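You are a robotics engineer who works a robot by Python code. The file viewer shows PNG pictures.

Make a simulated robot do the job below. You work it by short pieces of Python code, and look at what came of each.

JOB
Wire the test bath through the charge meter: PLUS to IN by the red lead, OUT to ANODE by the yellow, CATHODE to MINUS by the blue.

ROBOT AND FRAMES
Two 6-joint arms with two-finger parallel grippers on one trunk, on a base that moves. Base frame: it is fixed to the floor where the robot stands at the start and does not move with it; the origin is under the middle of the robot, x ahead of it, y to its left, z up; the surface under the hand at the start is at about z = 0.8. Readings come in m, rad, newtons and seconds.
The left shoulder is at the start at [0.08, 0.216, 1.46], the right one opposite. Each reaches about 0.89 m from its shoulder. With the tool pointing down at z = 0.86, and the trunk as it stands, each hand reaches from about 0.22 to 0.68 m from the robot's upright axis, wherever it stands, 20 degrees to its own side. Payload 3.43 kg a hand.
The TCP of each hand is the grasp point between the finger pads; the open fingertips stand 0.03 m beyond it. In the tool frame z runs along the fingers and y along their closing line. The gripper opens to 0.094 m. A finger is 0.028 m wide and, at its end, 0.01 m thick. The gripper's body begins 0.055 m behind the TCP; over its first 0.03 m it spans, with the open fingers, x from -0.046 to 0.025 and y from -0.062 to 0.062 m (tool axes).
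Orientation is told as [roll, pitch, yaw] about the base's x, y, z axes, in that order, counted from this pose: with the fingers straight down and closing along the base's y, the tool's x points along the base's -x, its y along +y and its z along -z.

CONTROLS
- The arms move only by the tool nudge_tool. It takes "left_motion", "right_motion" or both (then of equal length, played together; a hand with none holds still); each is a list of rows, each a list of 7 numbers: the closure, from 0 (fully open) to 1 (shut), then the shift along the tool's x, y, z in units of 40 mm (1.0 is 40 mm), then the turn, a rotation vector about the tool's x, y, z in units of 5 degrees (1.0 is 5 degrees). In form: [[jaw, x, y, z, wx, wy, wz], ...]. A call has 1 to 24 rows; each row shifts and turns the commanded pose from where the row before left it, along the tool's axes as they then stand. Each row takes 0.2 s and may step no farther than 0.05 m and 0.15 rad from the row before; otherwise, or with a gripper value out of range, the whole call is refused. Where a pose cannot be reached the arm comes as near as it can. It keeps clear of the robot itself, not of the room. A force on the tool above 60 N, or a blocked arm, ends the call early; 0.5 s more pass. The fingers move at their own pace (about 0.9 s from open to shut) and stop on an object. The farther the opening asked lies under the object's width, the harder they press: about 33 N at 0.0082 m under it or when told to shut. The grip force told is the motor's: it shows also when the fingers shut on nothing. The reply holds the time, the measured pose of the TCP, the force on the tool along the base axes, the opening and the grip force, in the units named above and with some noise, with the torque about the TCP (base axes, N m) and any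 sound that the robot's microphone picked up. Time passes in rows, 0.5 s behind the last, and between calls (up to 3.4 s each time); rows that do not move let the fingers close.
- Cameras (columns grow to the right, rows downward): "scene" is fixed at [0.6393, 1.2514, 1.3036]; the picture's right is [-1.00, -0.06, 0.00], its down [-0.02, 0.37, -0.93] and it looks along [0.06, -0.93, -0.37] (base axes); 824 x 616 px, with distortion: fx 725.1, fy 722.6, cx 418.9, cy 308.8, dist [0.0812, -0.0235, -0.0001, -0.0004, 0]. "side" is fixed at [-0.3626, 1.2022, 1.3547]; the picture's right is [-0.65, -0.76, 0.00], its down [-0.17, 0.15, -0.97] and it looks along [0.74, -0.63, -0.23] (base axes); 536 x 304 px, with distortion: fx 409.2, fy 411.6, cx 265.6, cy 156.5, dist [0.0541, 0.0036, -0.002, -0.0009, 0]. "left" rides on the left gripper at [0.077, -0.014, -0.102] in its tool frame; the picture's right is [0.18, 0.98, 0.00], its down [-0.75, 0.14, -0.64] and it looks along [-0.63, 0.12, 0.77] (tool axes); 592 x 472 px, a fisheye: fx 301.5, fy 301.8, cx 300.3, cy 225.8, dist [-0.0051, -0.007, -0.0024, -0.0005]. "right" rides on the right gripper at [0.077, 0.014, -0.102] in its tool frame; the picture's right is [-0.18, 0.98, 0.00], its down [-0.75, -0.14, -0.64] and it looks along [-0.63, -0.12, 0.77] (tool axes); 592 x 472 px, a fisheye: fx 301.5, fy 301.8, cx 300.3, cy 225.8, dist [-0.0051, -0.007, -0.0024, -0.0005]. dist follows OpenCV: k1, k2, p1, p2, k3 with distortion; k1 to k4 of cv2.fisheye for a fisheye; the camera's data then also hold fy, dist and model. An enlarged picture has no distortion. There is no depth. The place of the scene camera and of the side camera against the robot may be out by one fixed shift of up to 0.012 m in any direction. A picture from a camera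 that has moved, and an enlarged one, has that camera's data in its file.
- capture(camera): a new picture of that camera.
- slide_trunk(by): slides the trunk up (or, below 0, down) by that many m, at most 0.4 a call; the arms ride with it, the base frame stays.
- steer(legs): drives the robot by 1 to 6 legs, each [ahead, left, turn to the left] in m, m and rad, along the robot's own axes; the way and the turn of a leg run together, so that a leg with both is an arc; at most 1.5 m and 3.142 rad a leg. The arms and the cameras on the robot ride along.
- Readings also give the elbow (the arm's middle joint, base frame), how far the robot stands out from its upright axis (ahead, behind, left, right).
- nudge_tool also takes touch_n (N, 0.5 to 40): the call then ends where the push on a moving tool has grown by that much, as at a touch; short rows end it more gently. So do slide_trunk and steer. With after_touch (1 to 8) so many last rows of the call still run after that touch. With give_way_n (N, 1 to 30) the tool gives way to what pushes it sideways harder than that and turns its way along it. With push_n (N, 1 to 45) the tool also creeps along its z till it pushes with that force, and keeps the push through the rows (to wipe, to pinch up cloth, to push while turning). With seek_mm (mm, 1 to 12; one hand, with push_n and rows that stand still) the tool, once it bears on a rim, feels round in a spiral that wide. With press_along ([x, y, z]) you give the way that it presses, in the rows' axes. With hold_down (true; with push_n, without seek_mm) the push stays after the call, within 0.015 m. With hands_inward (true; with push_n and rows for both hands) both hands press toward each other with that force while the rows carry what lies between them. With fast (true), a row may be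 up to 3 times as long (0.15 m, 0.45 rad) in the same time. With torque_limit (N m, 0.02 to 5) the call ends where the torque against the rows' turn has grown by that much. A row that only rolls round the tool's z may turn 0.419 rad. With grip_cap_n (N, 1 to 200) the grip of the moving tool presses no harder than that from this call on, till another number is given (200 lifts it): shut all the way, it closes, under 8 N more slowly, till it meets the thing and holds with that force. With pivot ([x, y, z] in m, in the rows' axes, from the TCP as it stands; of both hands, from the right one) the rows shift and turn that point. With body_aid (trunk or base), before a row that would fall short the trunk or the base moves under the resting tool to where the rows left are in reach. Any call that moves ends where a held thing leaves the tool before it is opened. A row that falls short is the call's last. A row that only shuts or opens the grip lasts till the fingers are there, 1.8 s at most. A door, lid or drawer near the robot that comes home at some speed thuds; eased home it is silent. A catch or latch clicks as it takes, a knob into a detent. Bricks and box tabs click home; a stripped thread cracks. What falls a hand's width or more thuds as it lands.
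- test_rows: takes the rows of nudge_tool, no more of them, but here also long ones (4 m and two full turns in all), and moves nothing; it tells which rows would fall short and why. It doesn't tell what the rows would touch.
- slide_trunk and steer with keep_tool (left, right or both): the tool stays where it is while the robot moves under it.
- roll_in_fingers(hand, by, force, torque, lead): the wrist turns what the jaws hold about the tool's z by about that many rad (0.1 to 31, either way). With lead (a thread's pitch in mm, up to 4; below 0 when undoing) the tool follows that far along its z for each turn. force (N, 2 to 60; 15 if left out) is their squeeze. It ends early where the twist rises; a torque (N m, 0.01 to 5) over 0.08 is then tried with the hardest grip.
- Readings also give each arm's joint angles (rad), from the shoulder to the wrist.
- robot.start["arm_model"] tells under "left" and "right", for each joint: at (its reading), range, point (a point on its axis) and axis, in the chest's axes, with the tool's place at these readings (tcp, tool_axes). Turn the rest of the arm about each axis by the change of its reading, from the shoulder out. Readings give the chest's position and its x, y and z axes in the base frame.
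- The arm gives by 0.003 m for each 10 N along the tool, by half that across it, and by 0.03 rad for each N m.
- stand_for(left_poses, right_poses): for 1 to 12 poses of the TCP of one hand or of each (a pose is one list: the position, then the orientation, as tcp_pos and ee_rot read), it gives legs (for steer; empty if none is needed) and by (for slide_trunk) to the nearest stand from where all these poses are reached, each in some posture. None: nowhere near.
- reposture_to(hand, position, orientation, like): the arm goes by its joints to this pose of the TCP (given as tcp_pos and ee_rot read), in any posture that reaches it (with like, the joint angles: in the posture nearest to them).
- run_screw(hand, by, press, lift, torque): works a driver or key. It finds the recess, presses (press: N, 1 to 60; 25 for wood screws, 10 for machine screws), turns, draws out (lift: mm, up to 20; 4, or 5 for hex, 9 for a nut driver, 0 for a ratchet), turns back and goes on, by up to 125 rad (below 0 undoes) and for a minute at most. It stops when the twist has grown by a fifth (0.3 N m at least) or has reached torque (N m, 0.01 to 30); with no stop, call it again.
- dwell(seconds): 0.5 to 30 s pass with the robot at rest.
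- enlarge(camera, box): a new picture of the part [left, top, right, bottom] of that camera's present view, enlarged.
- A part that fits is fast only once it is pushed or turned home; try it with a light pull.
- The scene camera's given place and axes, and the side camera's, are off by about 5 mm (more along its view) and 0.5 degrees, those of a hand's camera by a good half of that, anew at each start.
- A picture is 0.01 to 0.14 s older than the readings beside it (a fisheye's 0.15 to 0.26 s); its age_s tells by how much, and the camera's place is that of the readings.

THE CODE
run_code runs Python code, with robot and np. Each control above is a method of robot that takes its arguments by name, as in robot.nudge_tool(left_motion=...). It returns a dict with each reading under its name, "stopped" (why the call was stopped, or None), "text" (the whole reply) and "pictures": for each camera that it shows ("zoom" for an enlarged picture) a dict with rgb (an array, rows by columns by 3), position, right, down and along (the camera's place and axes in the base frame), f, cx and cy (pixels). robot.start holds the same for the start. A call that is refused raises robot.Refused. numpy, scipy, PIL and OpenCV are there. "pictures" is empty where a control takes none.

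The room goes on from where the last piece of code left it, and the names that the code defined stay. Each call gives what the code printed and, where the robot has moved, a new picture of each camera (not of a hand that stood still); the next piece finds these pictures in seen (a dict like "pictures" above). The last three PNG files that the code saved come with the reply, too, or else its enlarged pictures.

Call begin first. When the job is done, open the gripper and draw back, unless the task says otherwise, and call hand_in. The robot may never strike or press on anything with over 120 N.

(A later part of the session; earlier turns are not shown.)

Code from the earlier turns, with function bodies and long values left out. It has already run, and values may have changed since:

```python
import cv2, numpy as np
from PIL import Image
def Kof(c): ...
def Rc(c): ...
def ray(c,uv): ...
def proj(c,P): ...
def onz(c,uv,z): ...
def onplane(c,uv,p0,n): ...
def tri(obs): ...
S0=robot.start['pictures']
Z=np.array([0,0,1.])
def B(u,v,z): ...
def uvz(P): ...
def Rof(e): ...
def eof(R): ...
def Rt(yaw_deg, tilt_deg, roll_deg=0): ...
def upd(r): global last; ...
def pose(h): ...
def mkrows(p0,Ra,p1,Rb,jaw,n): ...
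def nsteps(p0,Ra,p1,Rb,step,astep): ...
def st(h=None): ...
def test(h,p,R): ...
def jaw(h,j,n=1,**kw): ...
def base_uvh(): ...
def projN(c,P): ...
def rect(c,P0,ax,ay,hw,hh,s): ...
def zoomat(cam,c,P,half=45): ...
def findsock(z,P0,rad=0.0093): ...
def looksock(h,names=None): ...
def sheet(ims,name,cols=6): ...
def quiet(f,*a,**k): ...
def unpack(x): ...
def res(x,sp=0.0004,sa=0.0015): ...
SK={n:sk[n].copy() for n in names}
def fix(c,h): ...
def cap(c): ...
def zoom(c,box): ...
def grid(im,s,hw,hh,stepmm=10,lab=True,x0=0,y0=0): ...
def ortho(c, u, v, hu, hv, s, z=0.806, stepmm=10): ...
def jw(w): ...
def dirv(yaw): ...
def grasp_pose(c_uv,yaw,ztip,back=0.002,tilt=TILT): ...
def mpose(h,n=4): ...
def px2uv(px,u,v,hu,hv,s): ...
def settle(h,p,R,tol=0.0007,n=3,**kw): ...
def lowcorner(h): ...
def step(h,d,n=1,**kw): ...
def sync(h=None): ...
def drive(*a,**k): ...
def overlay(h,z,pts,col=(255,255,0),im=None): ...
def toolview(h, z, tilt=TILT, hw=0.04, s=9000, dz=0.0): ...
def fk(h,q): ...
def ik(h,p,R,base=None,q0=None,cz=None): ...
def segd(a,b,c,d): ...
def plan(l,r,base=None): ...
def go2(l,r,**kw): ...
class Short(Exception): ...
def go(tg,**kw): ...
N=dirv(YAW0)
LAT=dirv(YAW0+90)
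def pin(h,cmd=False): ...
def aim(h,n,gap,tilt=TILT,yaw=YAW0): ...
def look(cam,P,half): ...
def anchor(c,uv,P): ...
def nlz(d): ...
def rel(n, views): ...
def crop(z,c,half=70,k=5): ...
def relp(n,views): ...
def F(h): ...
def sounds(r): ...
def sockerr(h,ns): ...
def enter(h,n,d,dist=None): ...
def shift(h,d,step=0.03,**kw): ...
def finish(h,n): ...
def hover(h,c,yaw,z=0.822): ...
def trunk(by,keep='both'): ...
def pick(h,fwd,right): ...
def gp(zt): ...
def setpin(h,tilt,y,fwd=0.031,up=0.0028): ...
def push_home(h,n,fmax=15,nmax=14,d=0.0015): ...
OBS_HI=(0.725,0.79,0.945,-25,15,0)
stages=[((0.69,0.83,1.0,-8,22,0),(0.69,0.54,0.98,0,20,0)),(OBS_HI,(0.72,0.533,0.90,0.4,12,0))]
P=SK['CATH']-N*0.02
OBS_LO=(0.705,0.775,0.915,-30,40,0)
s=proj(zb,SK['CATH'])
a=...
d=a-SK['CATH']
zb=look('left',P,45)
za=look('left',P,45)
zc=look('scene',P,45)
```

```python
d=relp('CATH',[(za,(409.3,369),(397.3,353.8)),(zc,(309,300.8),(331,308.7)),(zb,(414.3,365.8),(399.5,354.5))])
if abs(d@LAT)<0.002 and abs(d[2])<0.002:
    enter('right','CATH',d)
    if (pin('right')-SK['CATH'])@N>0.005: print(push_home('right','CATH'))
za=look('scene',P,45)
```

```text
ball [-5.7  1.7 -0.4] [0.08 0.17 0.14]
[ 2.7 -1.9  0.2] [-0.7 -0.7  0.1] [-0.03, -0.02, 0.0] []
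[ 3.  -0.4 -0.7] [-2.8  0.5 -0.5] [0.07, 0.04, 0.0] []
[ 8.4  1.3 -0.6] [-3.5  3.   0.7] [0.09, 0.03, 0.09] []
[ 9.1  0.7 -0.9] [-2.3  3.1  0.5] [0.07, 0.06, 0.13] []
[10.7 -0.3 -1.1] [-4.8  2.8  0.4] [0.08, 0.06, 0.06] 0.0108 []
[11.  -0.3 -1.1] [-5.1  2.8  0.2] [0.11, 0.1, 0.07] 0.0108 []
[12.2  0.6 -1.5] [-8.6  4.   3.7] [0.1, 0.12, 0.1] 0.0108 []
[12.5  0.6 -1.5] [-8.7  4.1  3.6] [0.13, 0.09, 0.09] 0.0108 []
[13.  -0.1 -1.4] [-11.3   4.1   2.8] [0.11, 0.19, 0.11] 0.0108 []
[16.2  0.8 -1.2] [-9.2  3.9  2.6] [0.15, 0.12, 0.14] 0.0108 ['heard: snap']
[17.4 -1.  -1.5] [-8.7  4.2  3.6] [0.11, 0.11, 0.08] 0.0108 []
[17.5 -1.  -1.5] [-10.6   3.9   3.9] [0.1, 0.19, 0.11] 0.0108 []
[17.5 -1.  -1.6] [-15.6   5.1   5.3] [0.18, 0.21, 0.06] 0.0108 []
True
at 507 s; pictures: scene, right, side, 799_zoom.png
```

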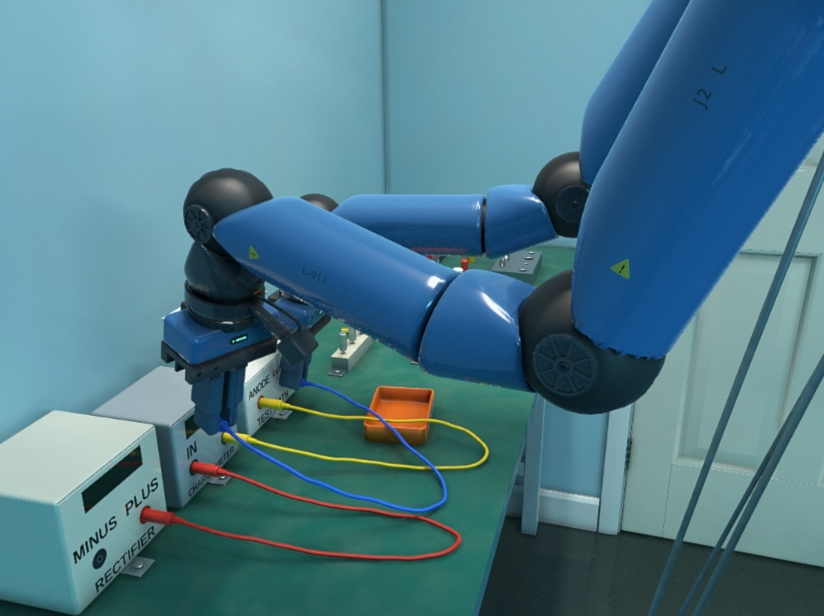

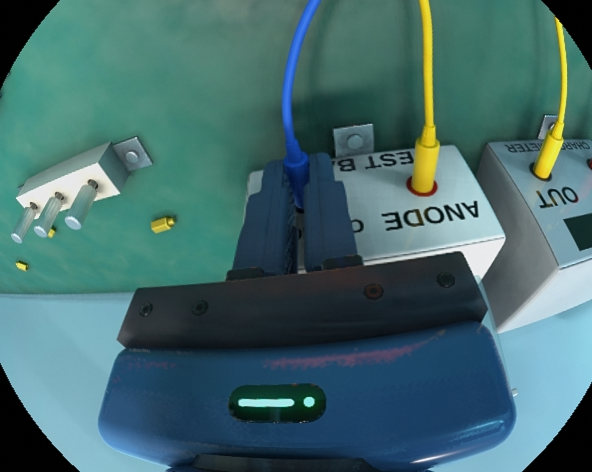

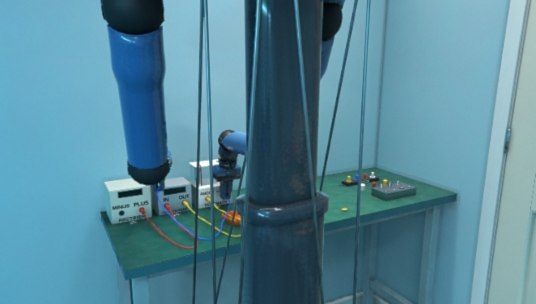

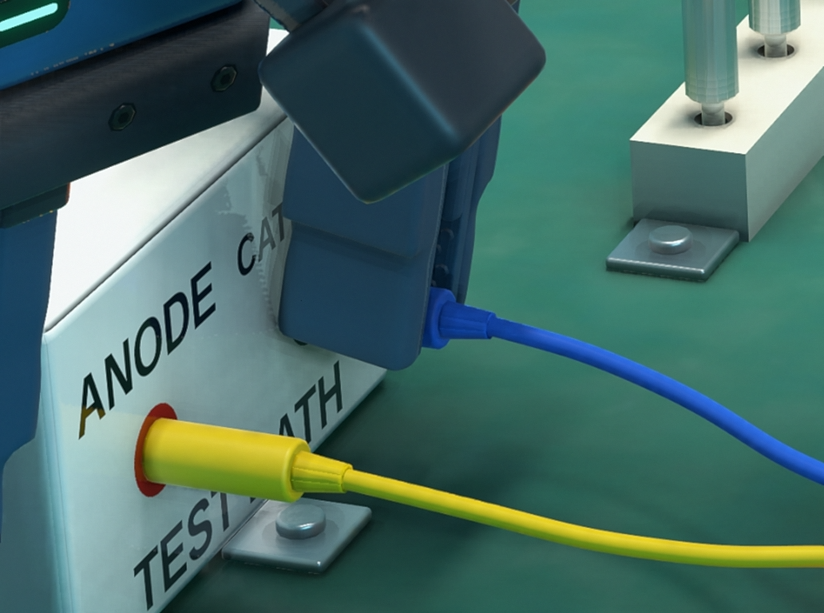

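```python
finish('right','CATH')
go2((0.715,0.90,0.93,0,14,0),(0.70,0.56,0.96,5,15,0),step=0.007,astep=0.04)
go2((0.72,0.906,0.885,0.4,12,0),(0.725,0.72,0.93,10,15,0),step=0.008)
go({'left':aim('left','MINUS',0.008)},step=0.003);upd(robot.dwell(seconds=0.5));st();print(nlz(pin('left')-SK['MINUS']))
P=SK['MINUS']-N*0.02
za=look('scene',P,45);zb=look('right',P,45)
print(proj(za,SK['MINUS']),proj(za,pin('left')),proj(zb,SK['MINUS']),proj(zb,pin('left')))
```

```text
back [17.4 -1.1 -1.7] [-10.7   4.    2.9]
back [17.5 -1.1 -1.5] [-7.3  2.9  2.8]
back [17.4 -1.1 -1.5] [-7.2  3.6  1.3]
back [17.5 -1.1 -1.5] [-4.5  3.2  2.8]
back [17.4 -1.  -1.5] [-2.   2.   1.3]
back [17.4 -1.1 -1.5] [-0.5  2.7  1.8]
back [17.4 -1.1 -1.5] [1.5 3.1 1.7]
back [17.4 -1.  -1.3] [4.1 3.2 1.5]
fwd [17.4 -1.1 -1.4] [1.6 3.5 1.3]
fwd [17.4 -1.  -1.4] [2.5 3.7 1.6]
fwd [17.5 -1.  -1.4] [-1.1  3.5  1.2]
fwd [17.4 -1.1 -1.5] [-3.8  4.4  2. ]
open [-0.6  0.7  0.3] 0.0257 [-0.6  1.9 -0.1]
[-0.2 -0.4 -0.1]
left uvz [0.7382 0.9082 0.8624] rpy [  0.  -12.3   0.2] F [-0.1, 0.4, -0.1] w 0.0106 g 33.1 q [-0.047, 0.271, 0.0, 1.307, -0.007, -1.363, 0.037] elb [0.37 0.92 1.1 ]
right uvz [0.7248 0.7201 0.9283] rpy [  0.1 -15.1   9.8] F [-0.3, 0.7, -0.8] w 0.0258 g 0.2 q [-0.464, 0.342, 0.0, 1.403, -0.077, -1.494, 0.305] elb [0.39 0.56 1.11]
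base uv [0.1666 0.706 ] hd 1.0 chest z 1.4371 out [0.606, 0.392, 0.356, 0.314] t 528.2
[-8.5  1.4 -0.2]
[285.9424 282.5867] [332.2397 301.7962] [180.8394 400.7168] [207.9081 372.9817]
at 528 s; pictures: scene, right, left, side, 822_zoom.png, 824_zoom.png
```

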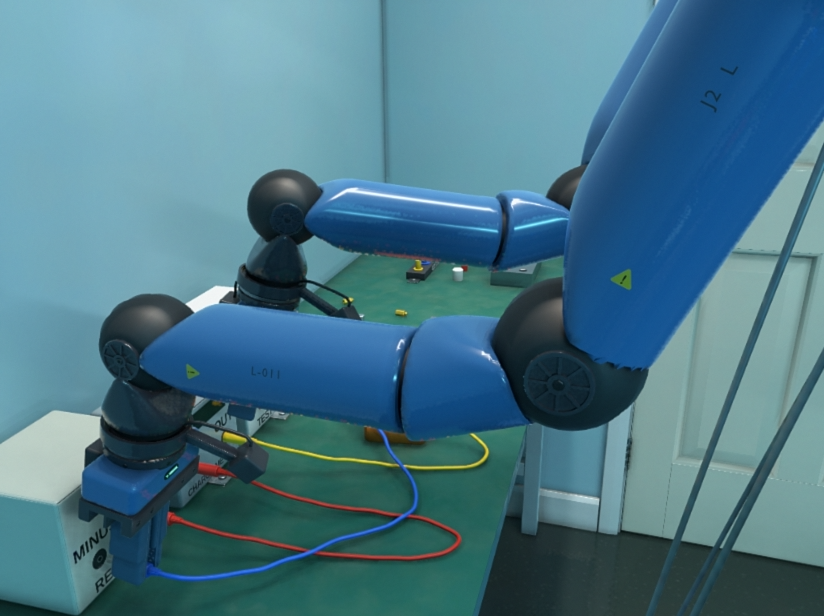

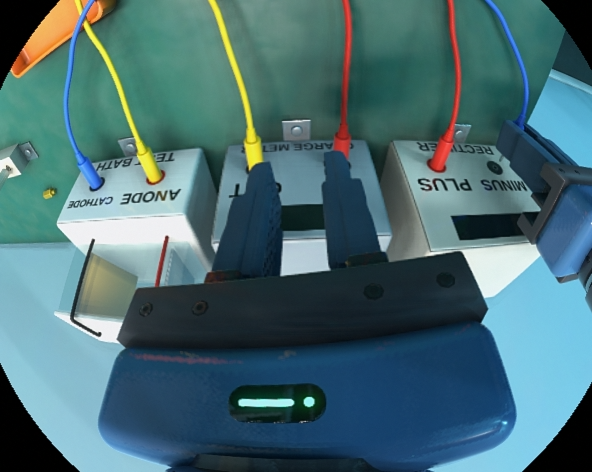

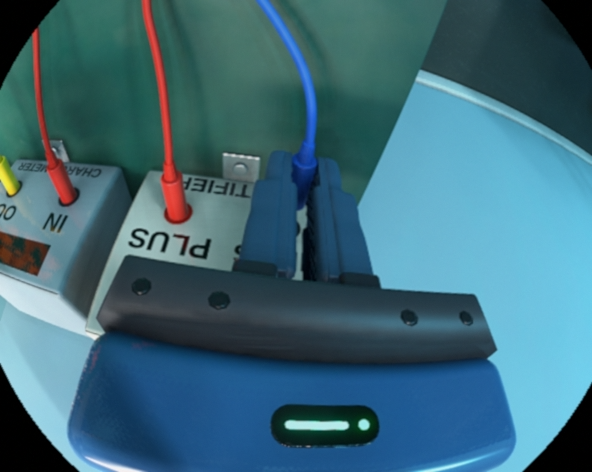

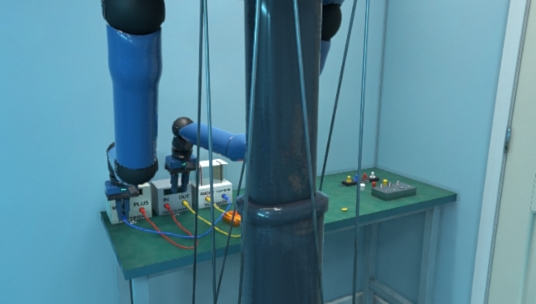

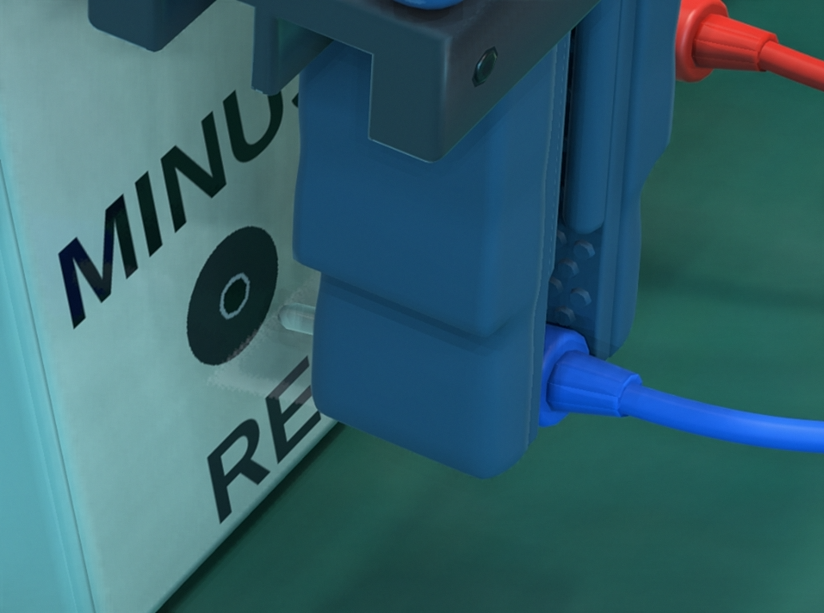

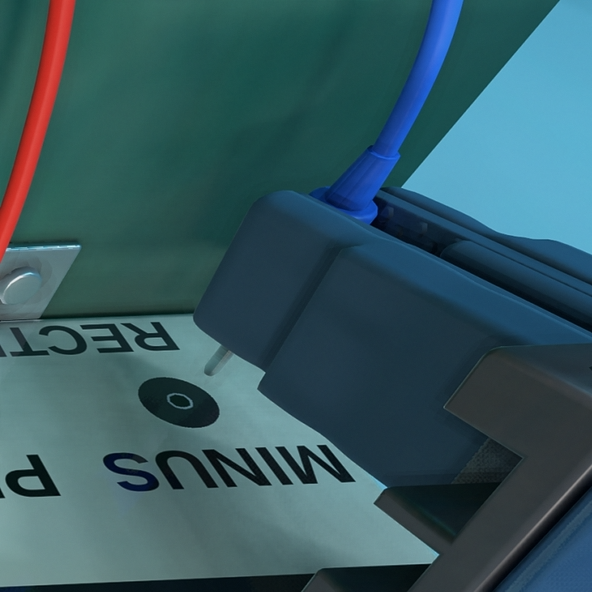

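```python
a,b=rel('MINUS',[(za,(234,296),(291,317),(630,395)),(zb,(179.5,401),(211.5,369),(383,154))])
d=a-SK['MINUS']
shift('left',-LAT*(d@LAT)-Z*d[2]+N*(-0.0055-d@N),step=0.002);upd(robot.dwell(seconds=0.5));print(nlz(pin('left')-SK['MINUS']))
za=look('scene',P,45);zb=look('right',P,45)
sheet([crop(za,(260,300),50,7),crop(zb,(190,390),50,7)],'c.png')
```

```text
ball [-10.1   1.4   0. ] [0.13 0.13] boot [-62.8   1.4  -0.8] [0.38 0.38] len 52.7 yaw 0.1 pitch 0.8
[-4.4 -1.3  1.4]
at 530 s; pictures: scene, left, side, c.png
```

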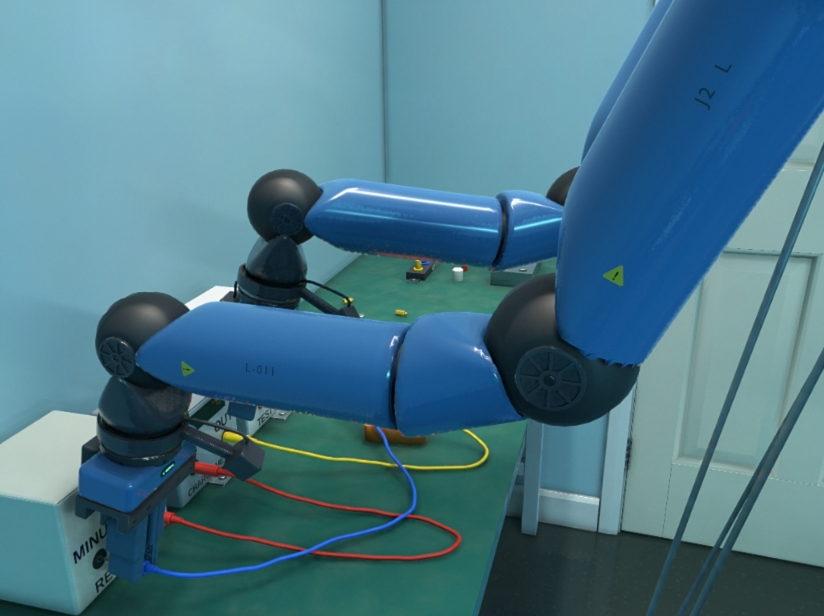

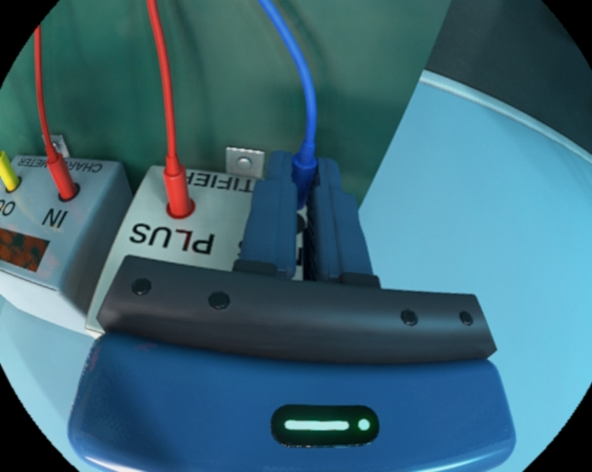

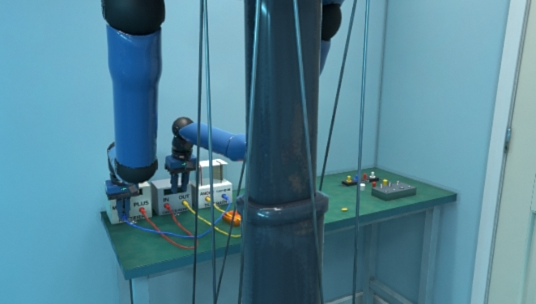

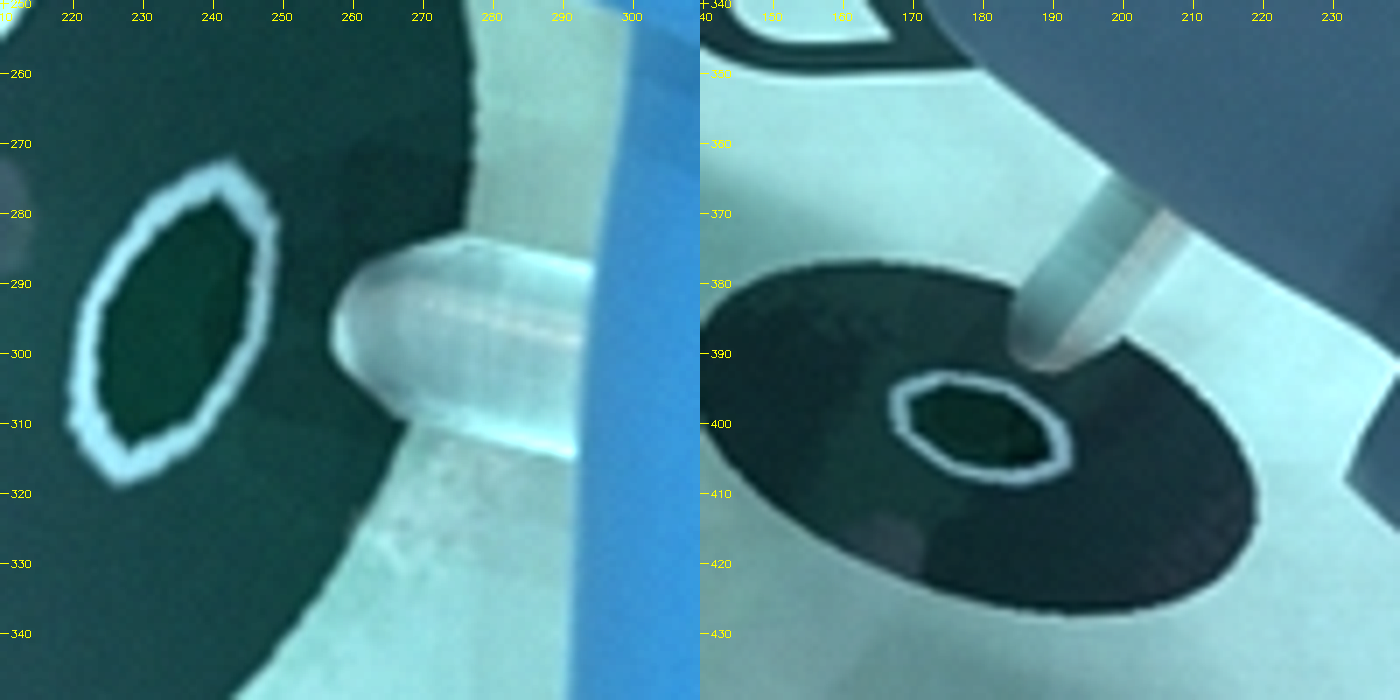

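```python
d=relp('MINUS',[(za,(234.2,295.8),(270.5,296.8)),(zb,(179.8,400.6),(190.7,386))])
if abs(d@LAT)<0.002 and abs(d[2])<0.002:
    enter('left','MINUS',d)
    if (pin('left')-SK['MINUS'])@N>0.003: print(push_home('left','MINUS'))
za=look('scene',P,45)
```

```text
ball [-5.2 -0.8  0.5] [0.1 0.1]
[-2.   0.  -0.8] [ 0.   0.7 -0.7] [0.0, 0.0, 0.01] []
[1.8 0.  1.1] [ 0.4 -0.6 -0.6] [0.02, 0.02, -0.01] []
[2.2 0.5 0.2] [-1.6 -1.  -2.1] [0.03, 0.1, -0.01] []
[ 5.7 -0.4 -0.6] [-4.  -1.6  0.6] [-0.02, 0.06, -0.03] []
[ 7.5 -0.6 -0.4] [-2.7 -0.2  0. ] [-0.02, 0.09, -0.06] 0.0106 []
[ 8.7 -0.7 -0.7] [-3.7 -1.4  0.3] [-0.01, 0.11, -0.04] 0.0106 []
[ 8.8 -0.7 -0.7] [-5. -1.  1.] [0.04, 0.13, -0.05] 0.0106 []
[ 8.7 -1.5 -0.4] [-7.6 -1.7  0.9] [-0.01, 0.19, -0.05] 0.0106 []
[9.8 0.2 0. ] [-9.  -0.8  1.6] [-0.02, 0.15, -0.03] 0.0106 []
[10.   0.1  1.1] [-9.8 -1.2  1.5] [0.01, 0.22, -0.03] 0.0106 []
[14.5 -0.8 -0. ] [-8.7 -1.   2.6] [0.0, 0.14, -0.01] 0.0106 ['heard: snap']
[14.7 -0.7 -1.1] [-9.  -0.7  3.2] [-0.01, 0.16, -0.05] 0.0106 []
[14.7 -0.5 -1.1] [-10.2  -0.8   1.5] [0.03, 0.22, -0.02] 0.0106 []
[14.8 -0.6 -1.1] [-15.    0.6   5.8] [0.11, 0.25, 0.06] 0.0106 []
True
at 540 s; pictures: scene, left, side, 849_zoom.png
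```

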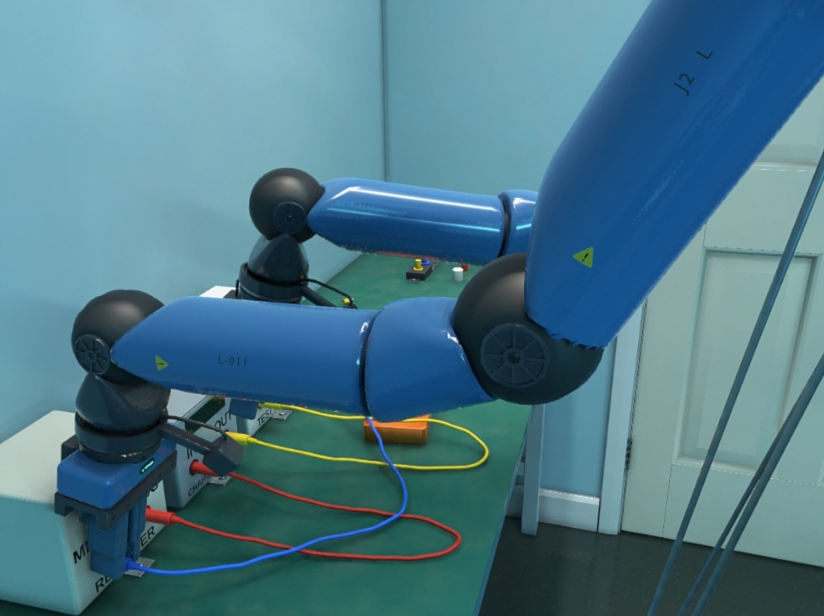

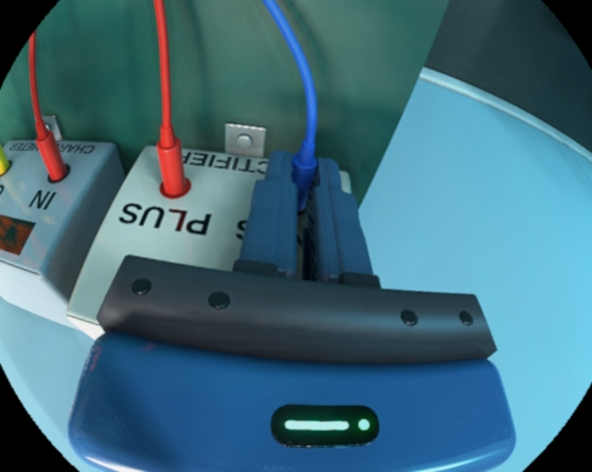

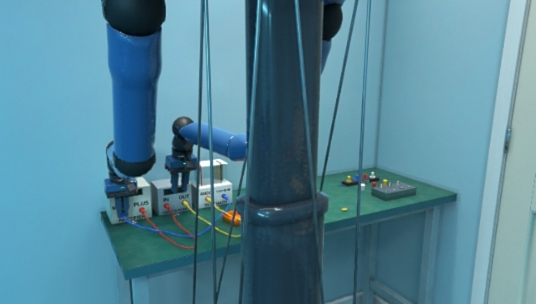

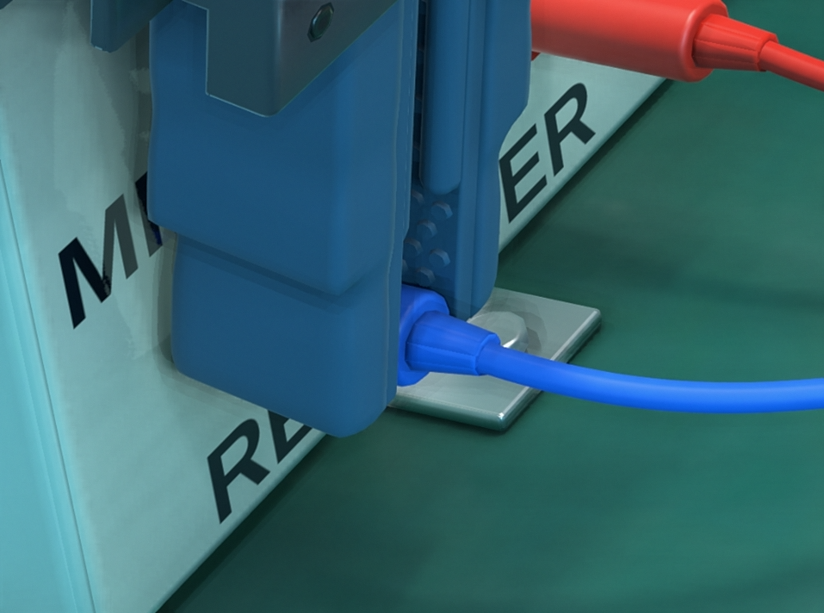

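```python
finish('left','MINUS')
go2((0.66,0.92,1.02,0,22,0),(0.66,0.56,1.02,0,22,0),step=0.015)
jaw('left',0.0);jaw('right',0.0)
drive(-0.08,0.50,0);upd(robot.dwell(seconds=5));st()
s1=cap('scene')
zoom('scene',[60,440,260,590]);zoom('scene',[190,340,350,460])
a=S0['scene']['rgb'][225:470,280:600];b=s1['rgb'][225:470,280:600]
Image.fromarray(np.hstack([a,b])).resize((1600,612),Image.BICUBIC).save('cmp.png')
za=zoom('scene',[60,440,260,590]);zb=zoom('scene',[190,340,350,460])
Image.fromarray(za['rgb']).save('e1.png');Image.fromarray(zb['rgb']).save('e2.png')
```

```text
back [14.9 -0.6 -1.1] [-11.6   0.9   2.4]
back [14.8 -0.6 -1.1] [-6.9  0.3  3.2]
back [14.8 -0.6 -1.1] [-4.7 -0.5  2.5]
back [14.7 -0.6 -1. ] [-2.7  0.3 -0.5]
back [14.8 -0.6 -1. ] [-1.6 -0.1  0.2]
back [14.8 -0.6 -1.1] [ 0.9 -1.5 -0.4]
back [14.7 -0.7 -1.1] [ 4.2 -0.1 -0.7]
fwd [14.7 -0.6 -1. ] [ 4.4 -0.5 -0.1]
fwd [14.7 -0.6 -0.9] [ 0.8 -1.8  1.5]
fwd [14.7 -0.6 -1. ] [-2.4 -1.4  2.4]
open [-0.1  0.1 -0.4] 0.0257 [-1.7  1.2 -0.7]
[-0.1  0.7 -0.3]
left uvz [0.4101 0.7117 1.0201] rpy [ -0.1 -21.9  -0.1] F [-0.1, -0.2, 0.0] w 0.0942 g 0.1 q [-0.021, 0.033, 0.0, 2.086, 0.0, -1.735, 0.007] elb [0.04 0.72 1.08]
right uvz [0.4068 0.3511 1.0189] rpy [ -0.1 -22.1  -0.5] F [0.7, -0.6, -0.3] w 0.094 g 0.0 q [-0.194, 0.03, 0.0, 2.089, -0.082, -1.744, 0.185] elb [0.04 0.29 1.08]
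base uv [-0.0846  0.5001] hd 0.7 chest z 1.4369 out [0.521, 0.402, 0.333, 0.348] t 563.5
at 564 s; pictures: scene, right, left, side, cmp.png, e1.png, e2.png
```

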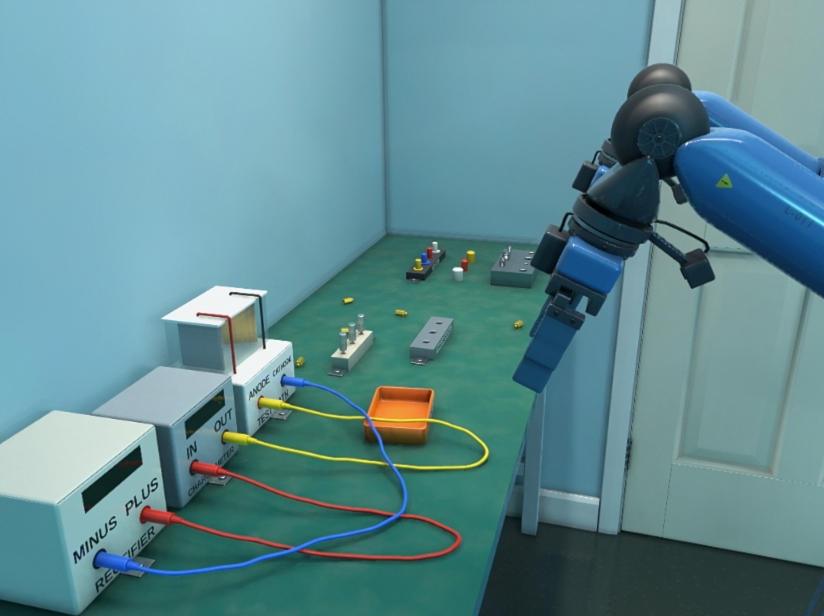

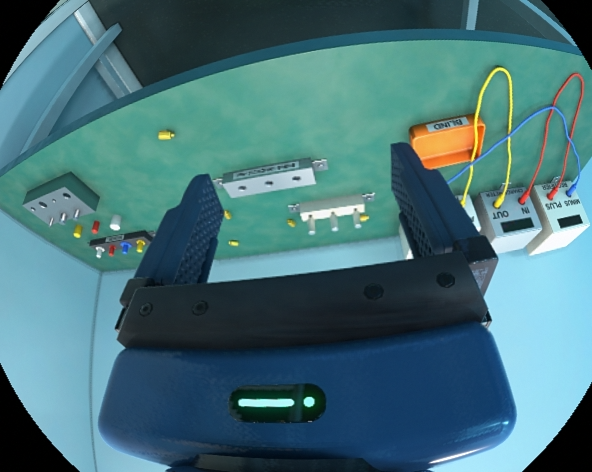

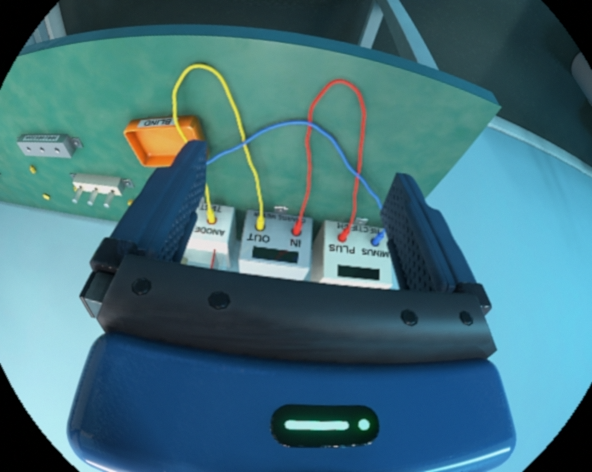

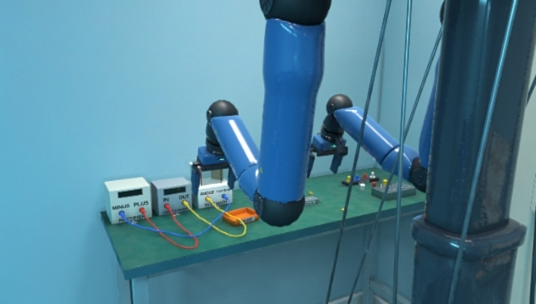

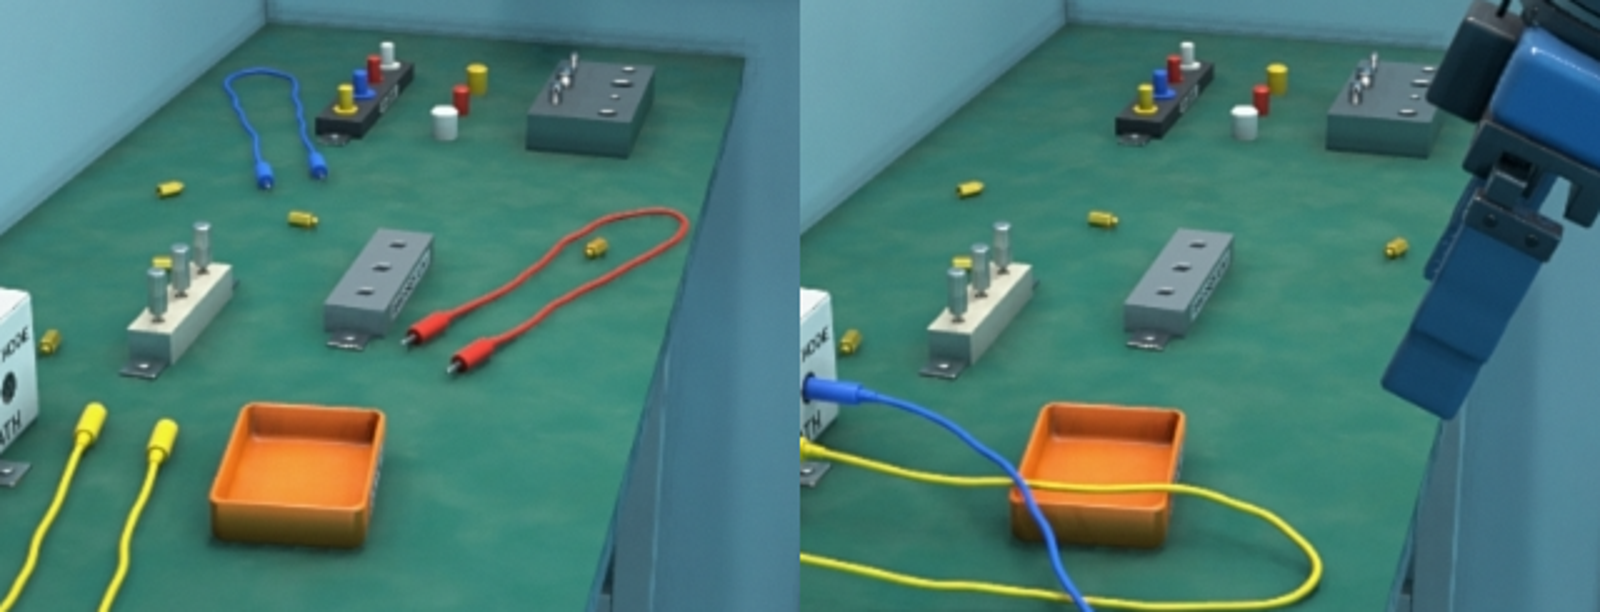

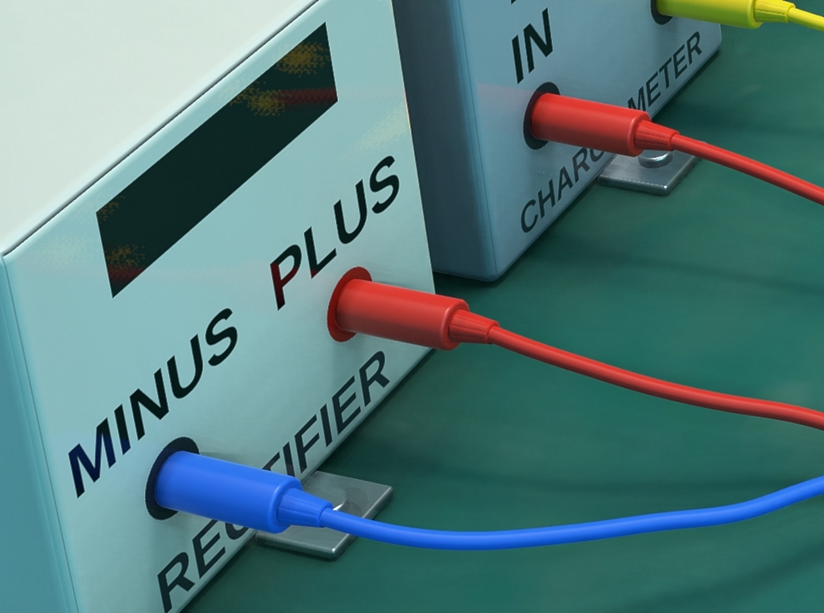

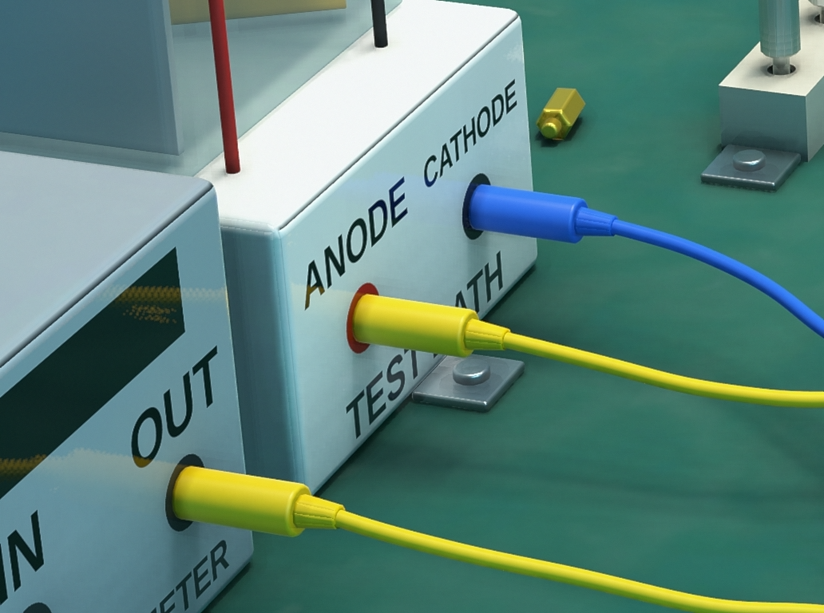

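Request:
hand_in()

```text
Handed in.
```

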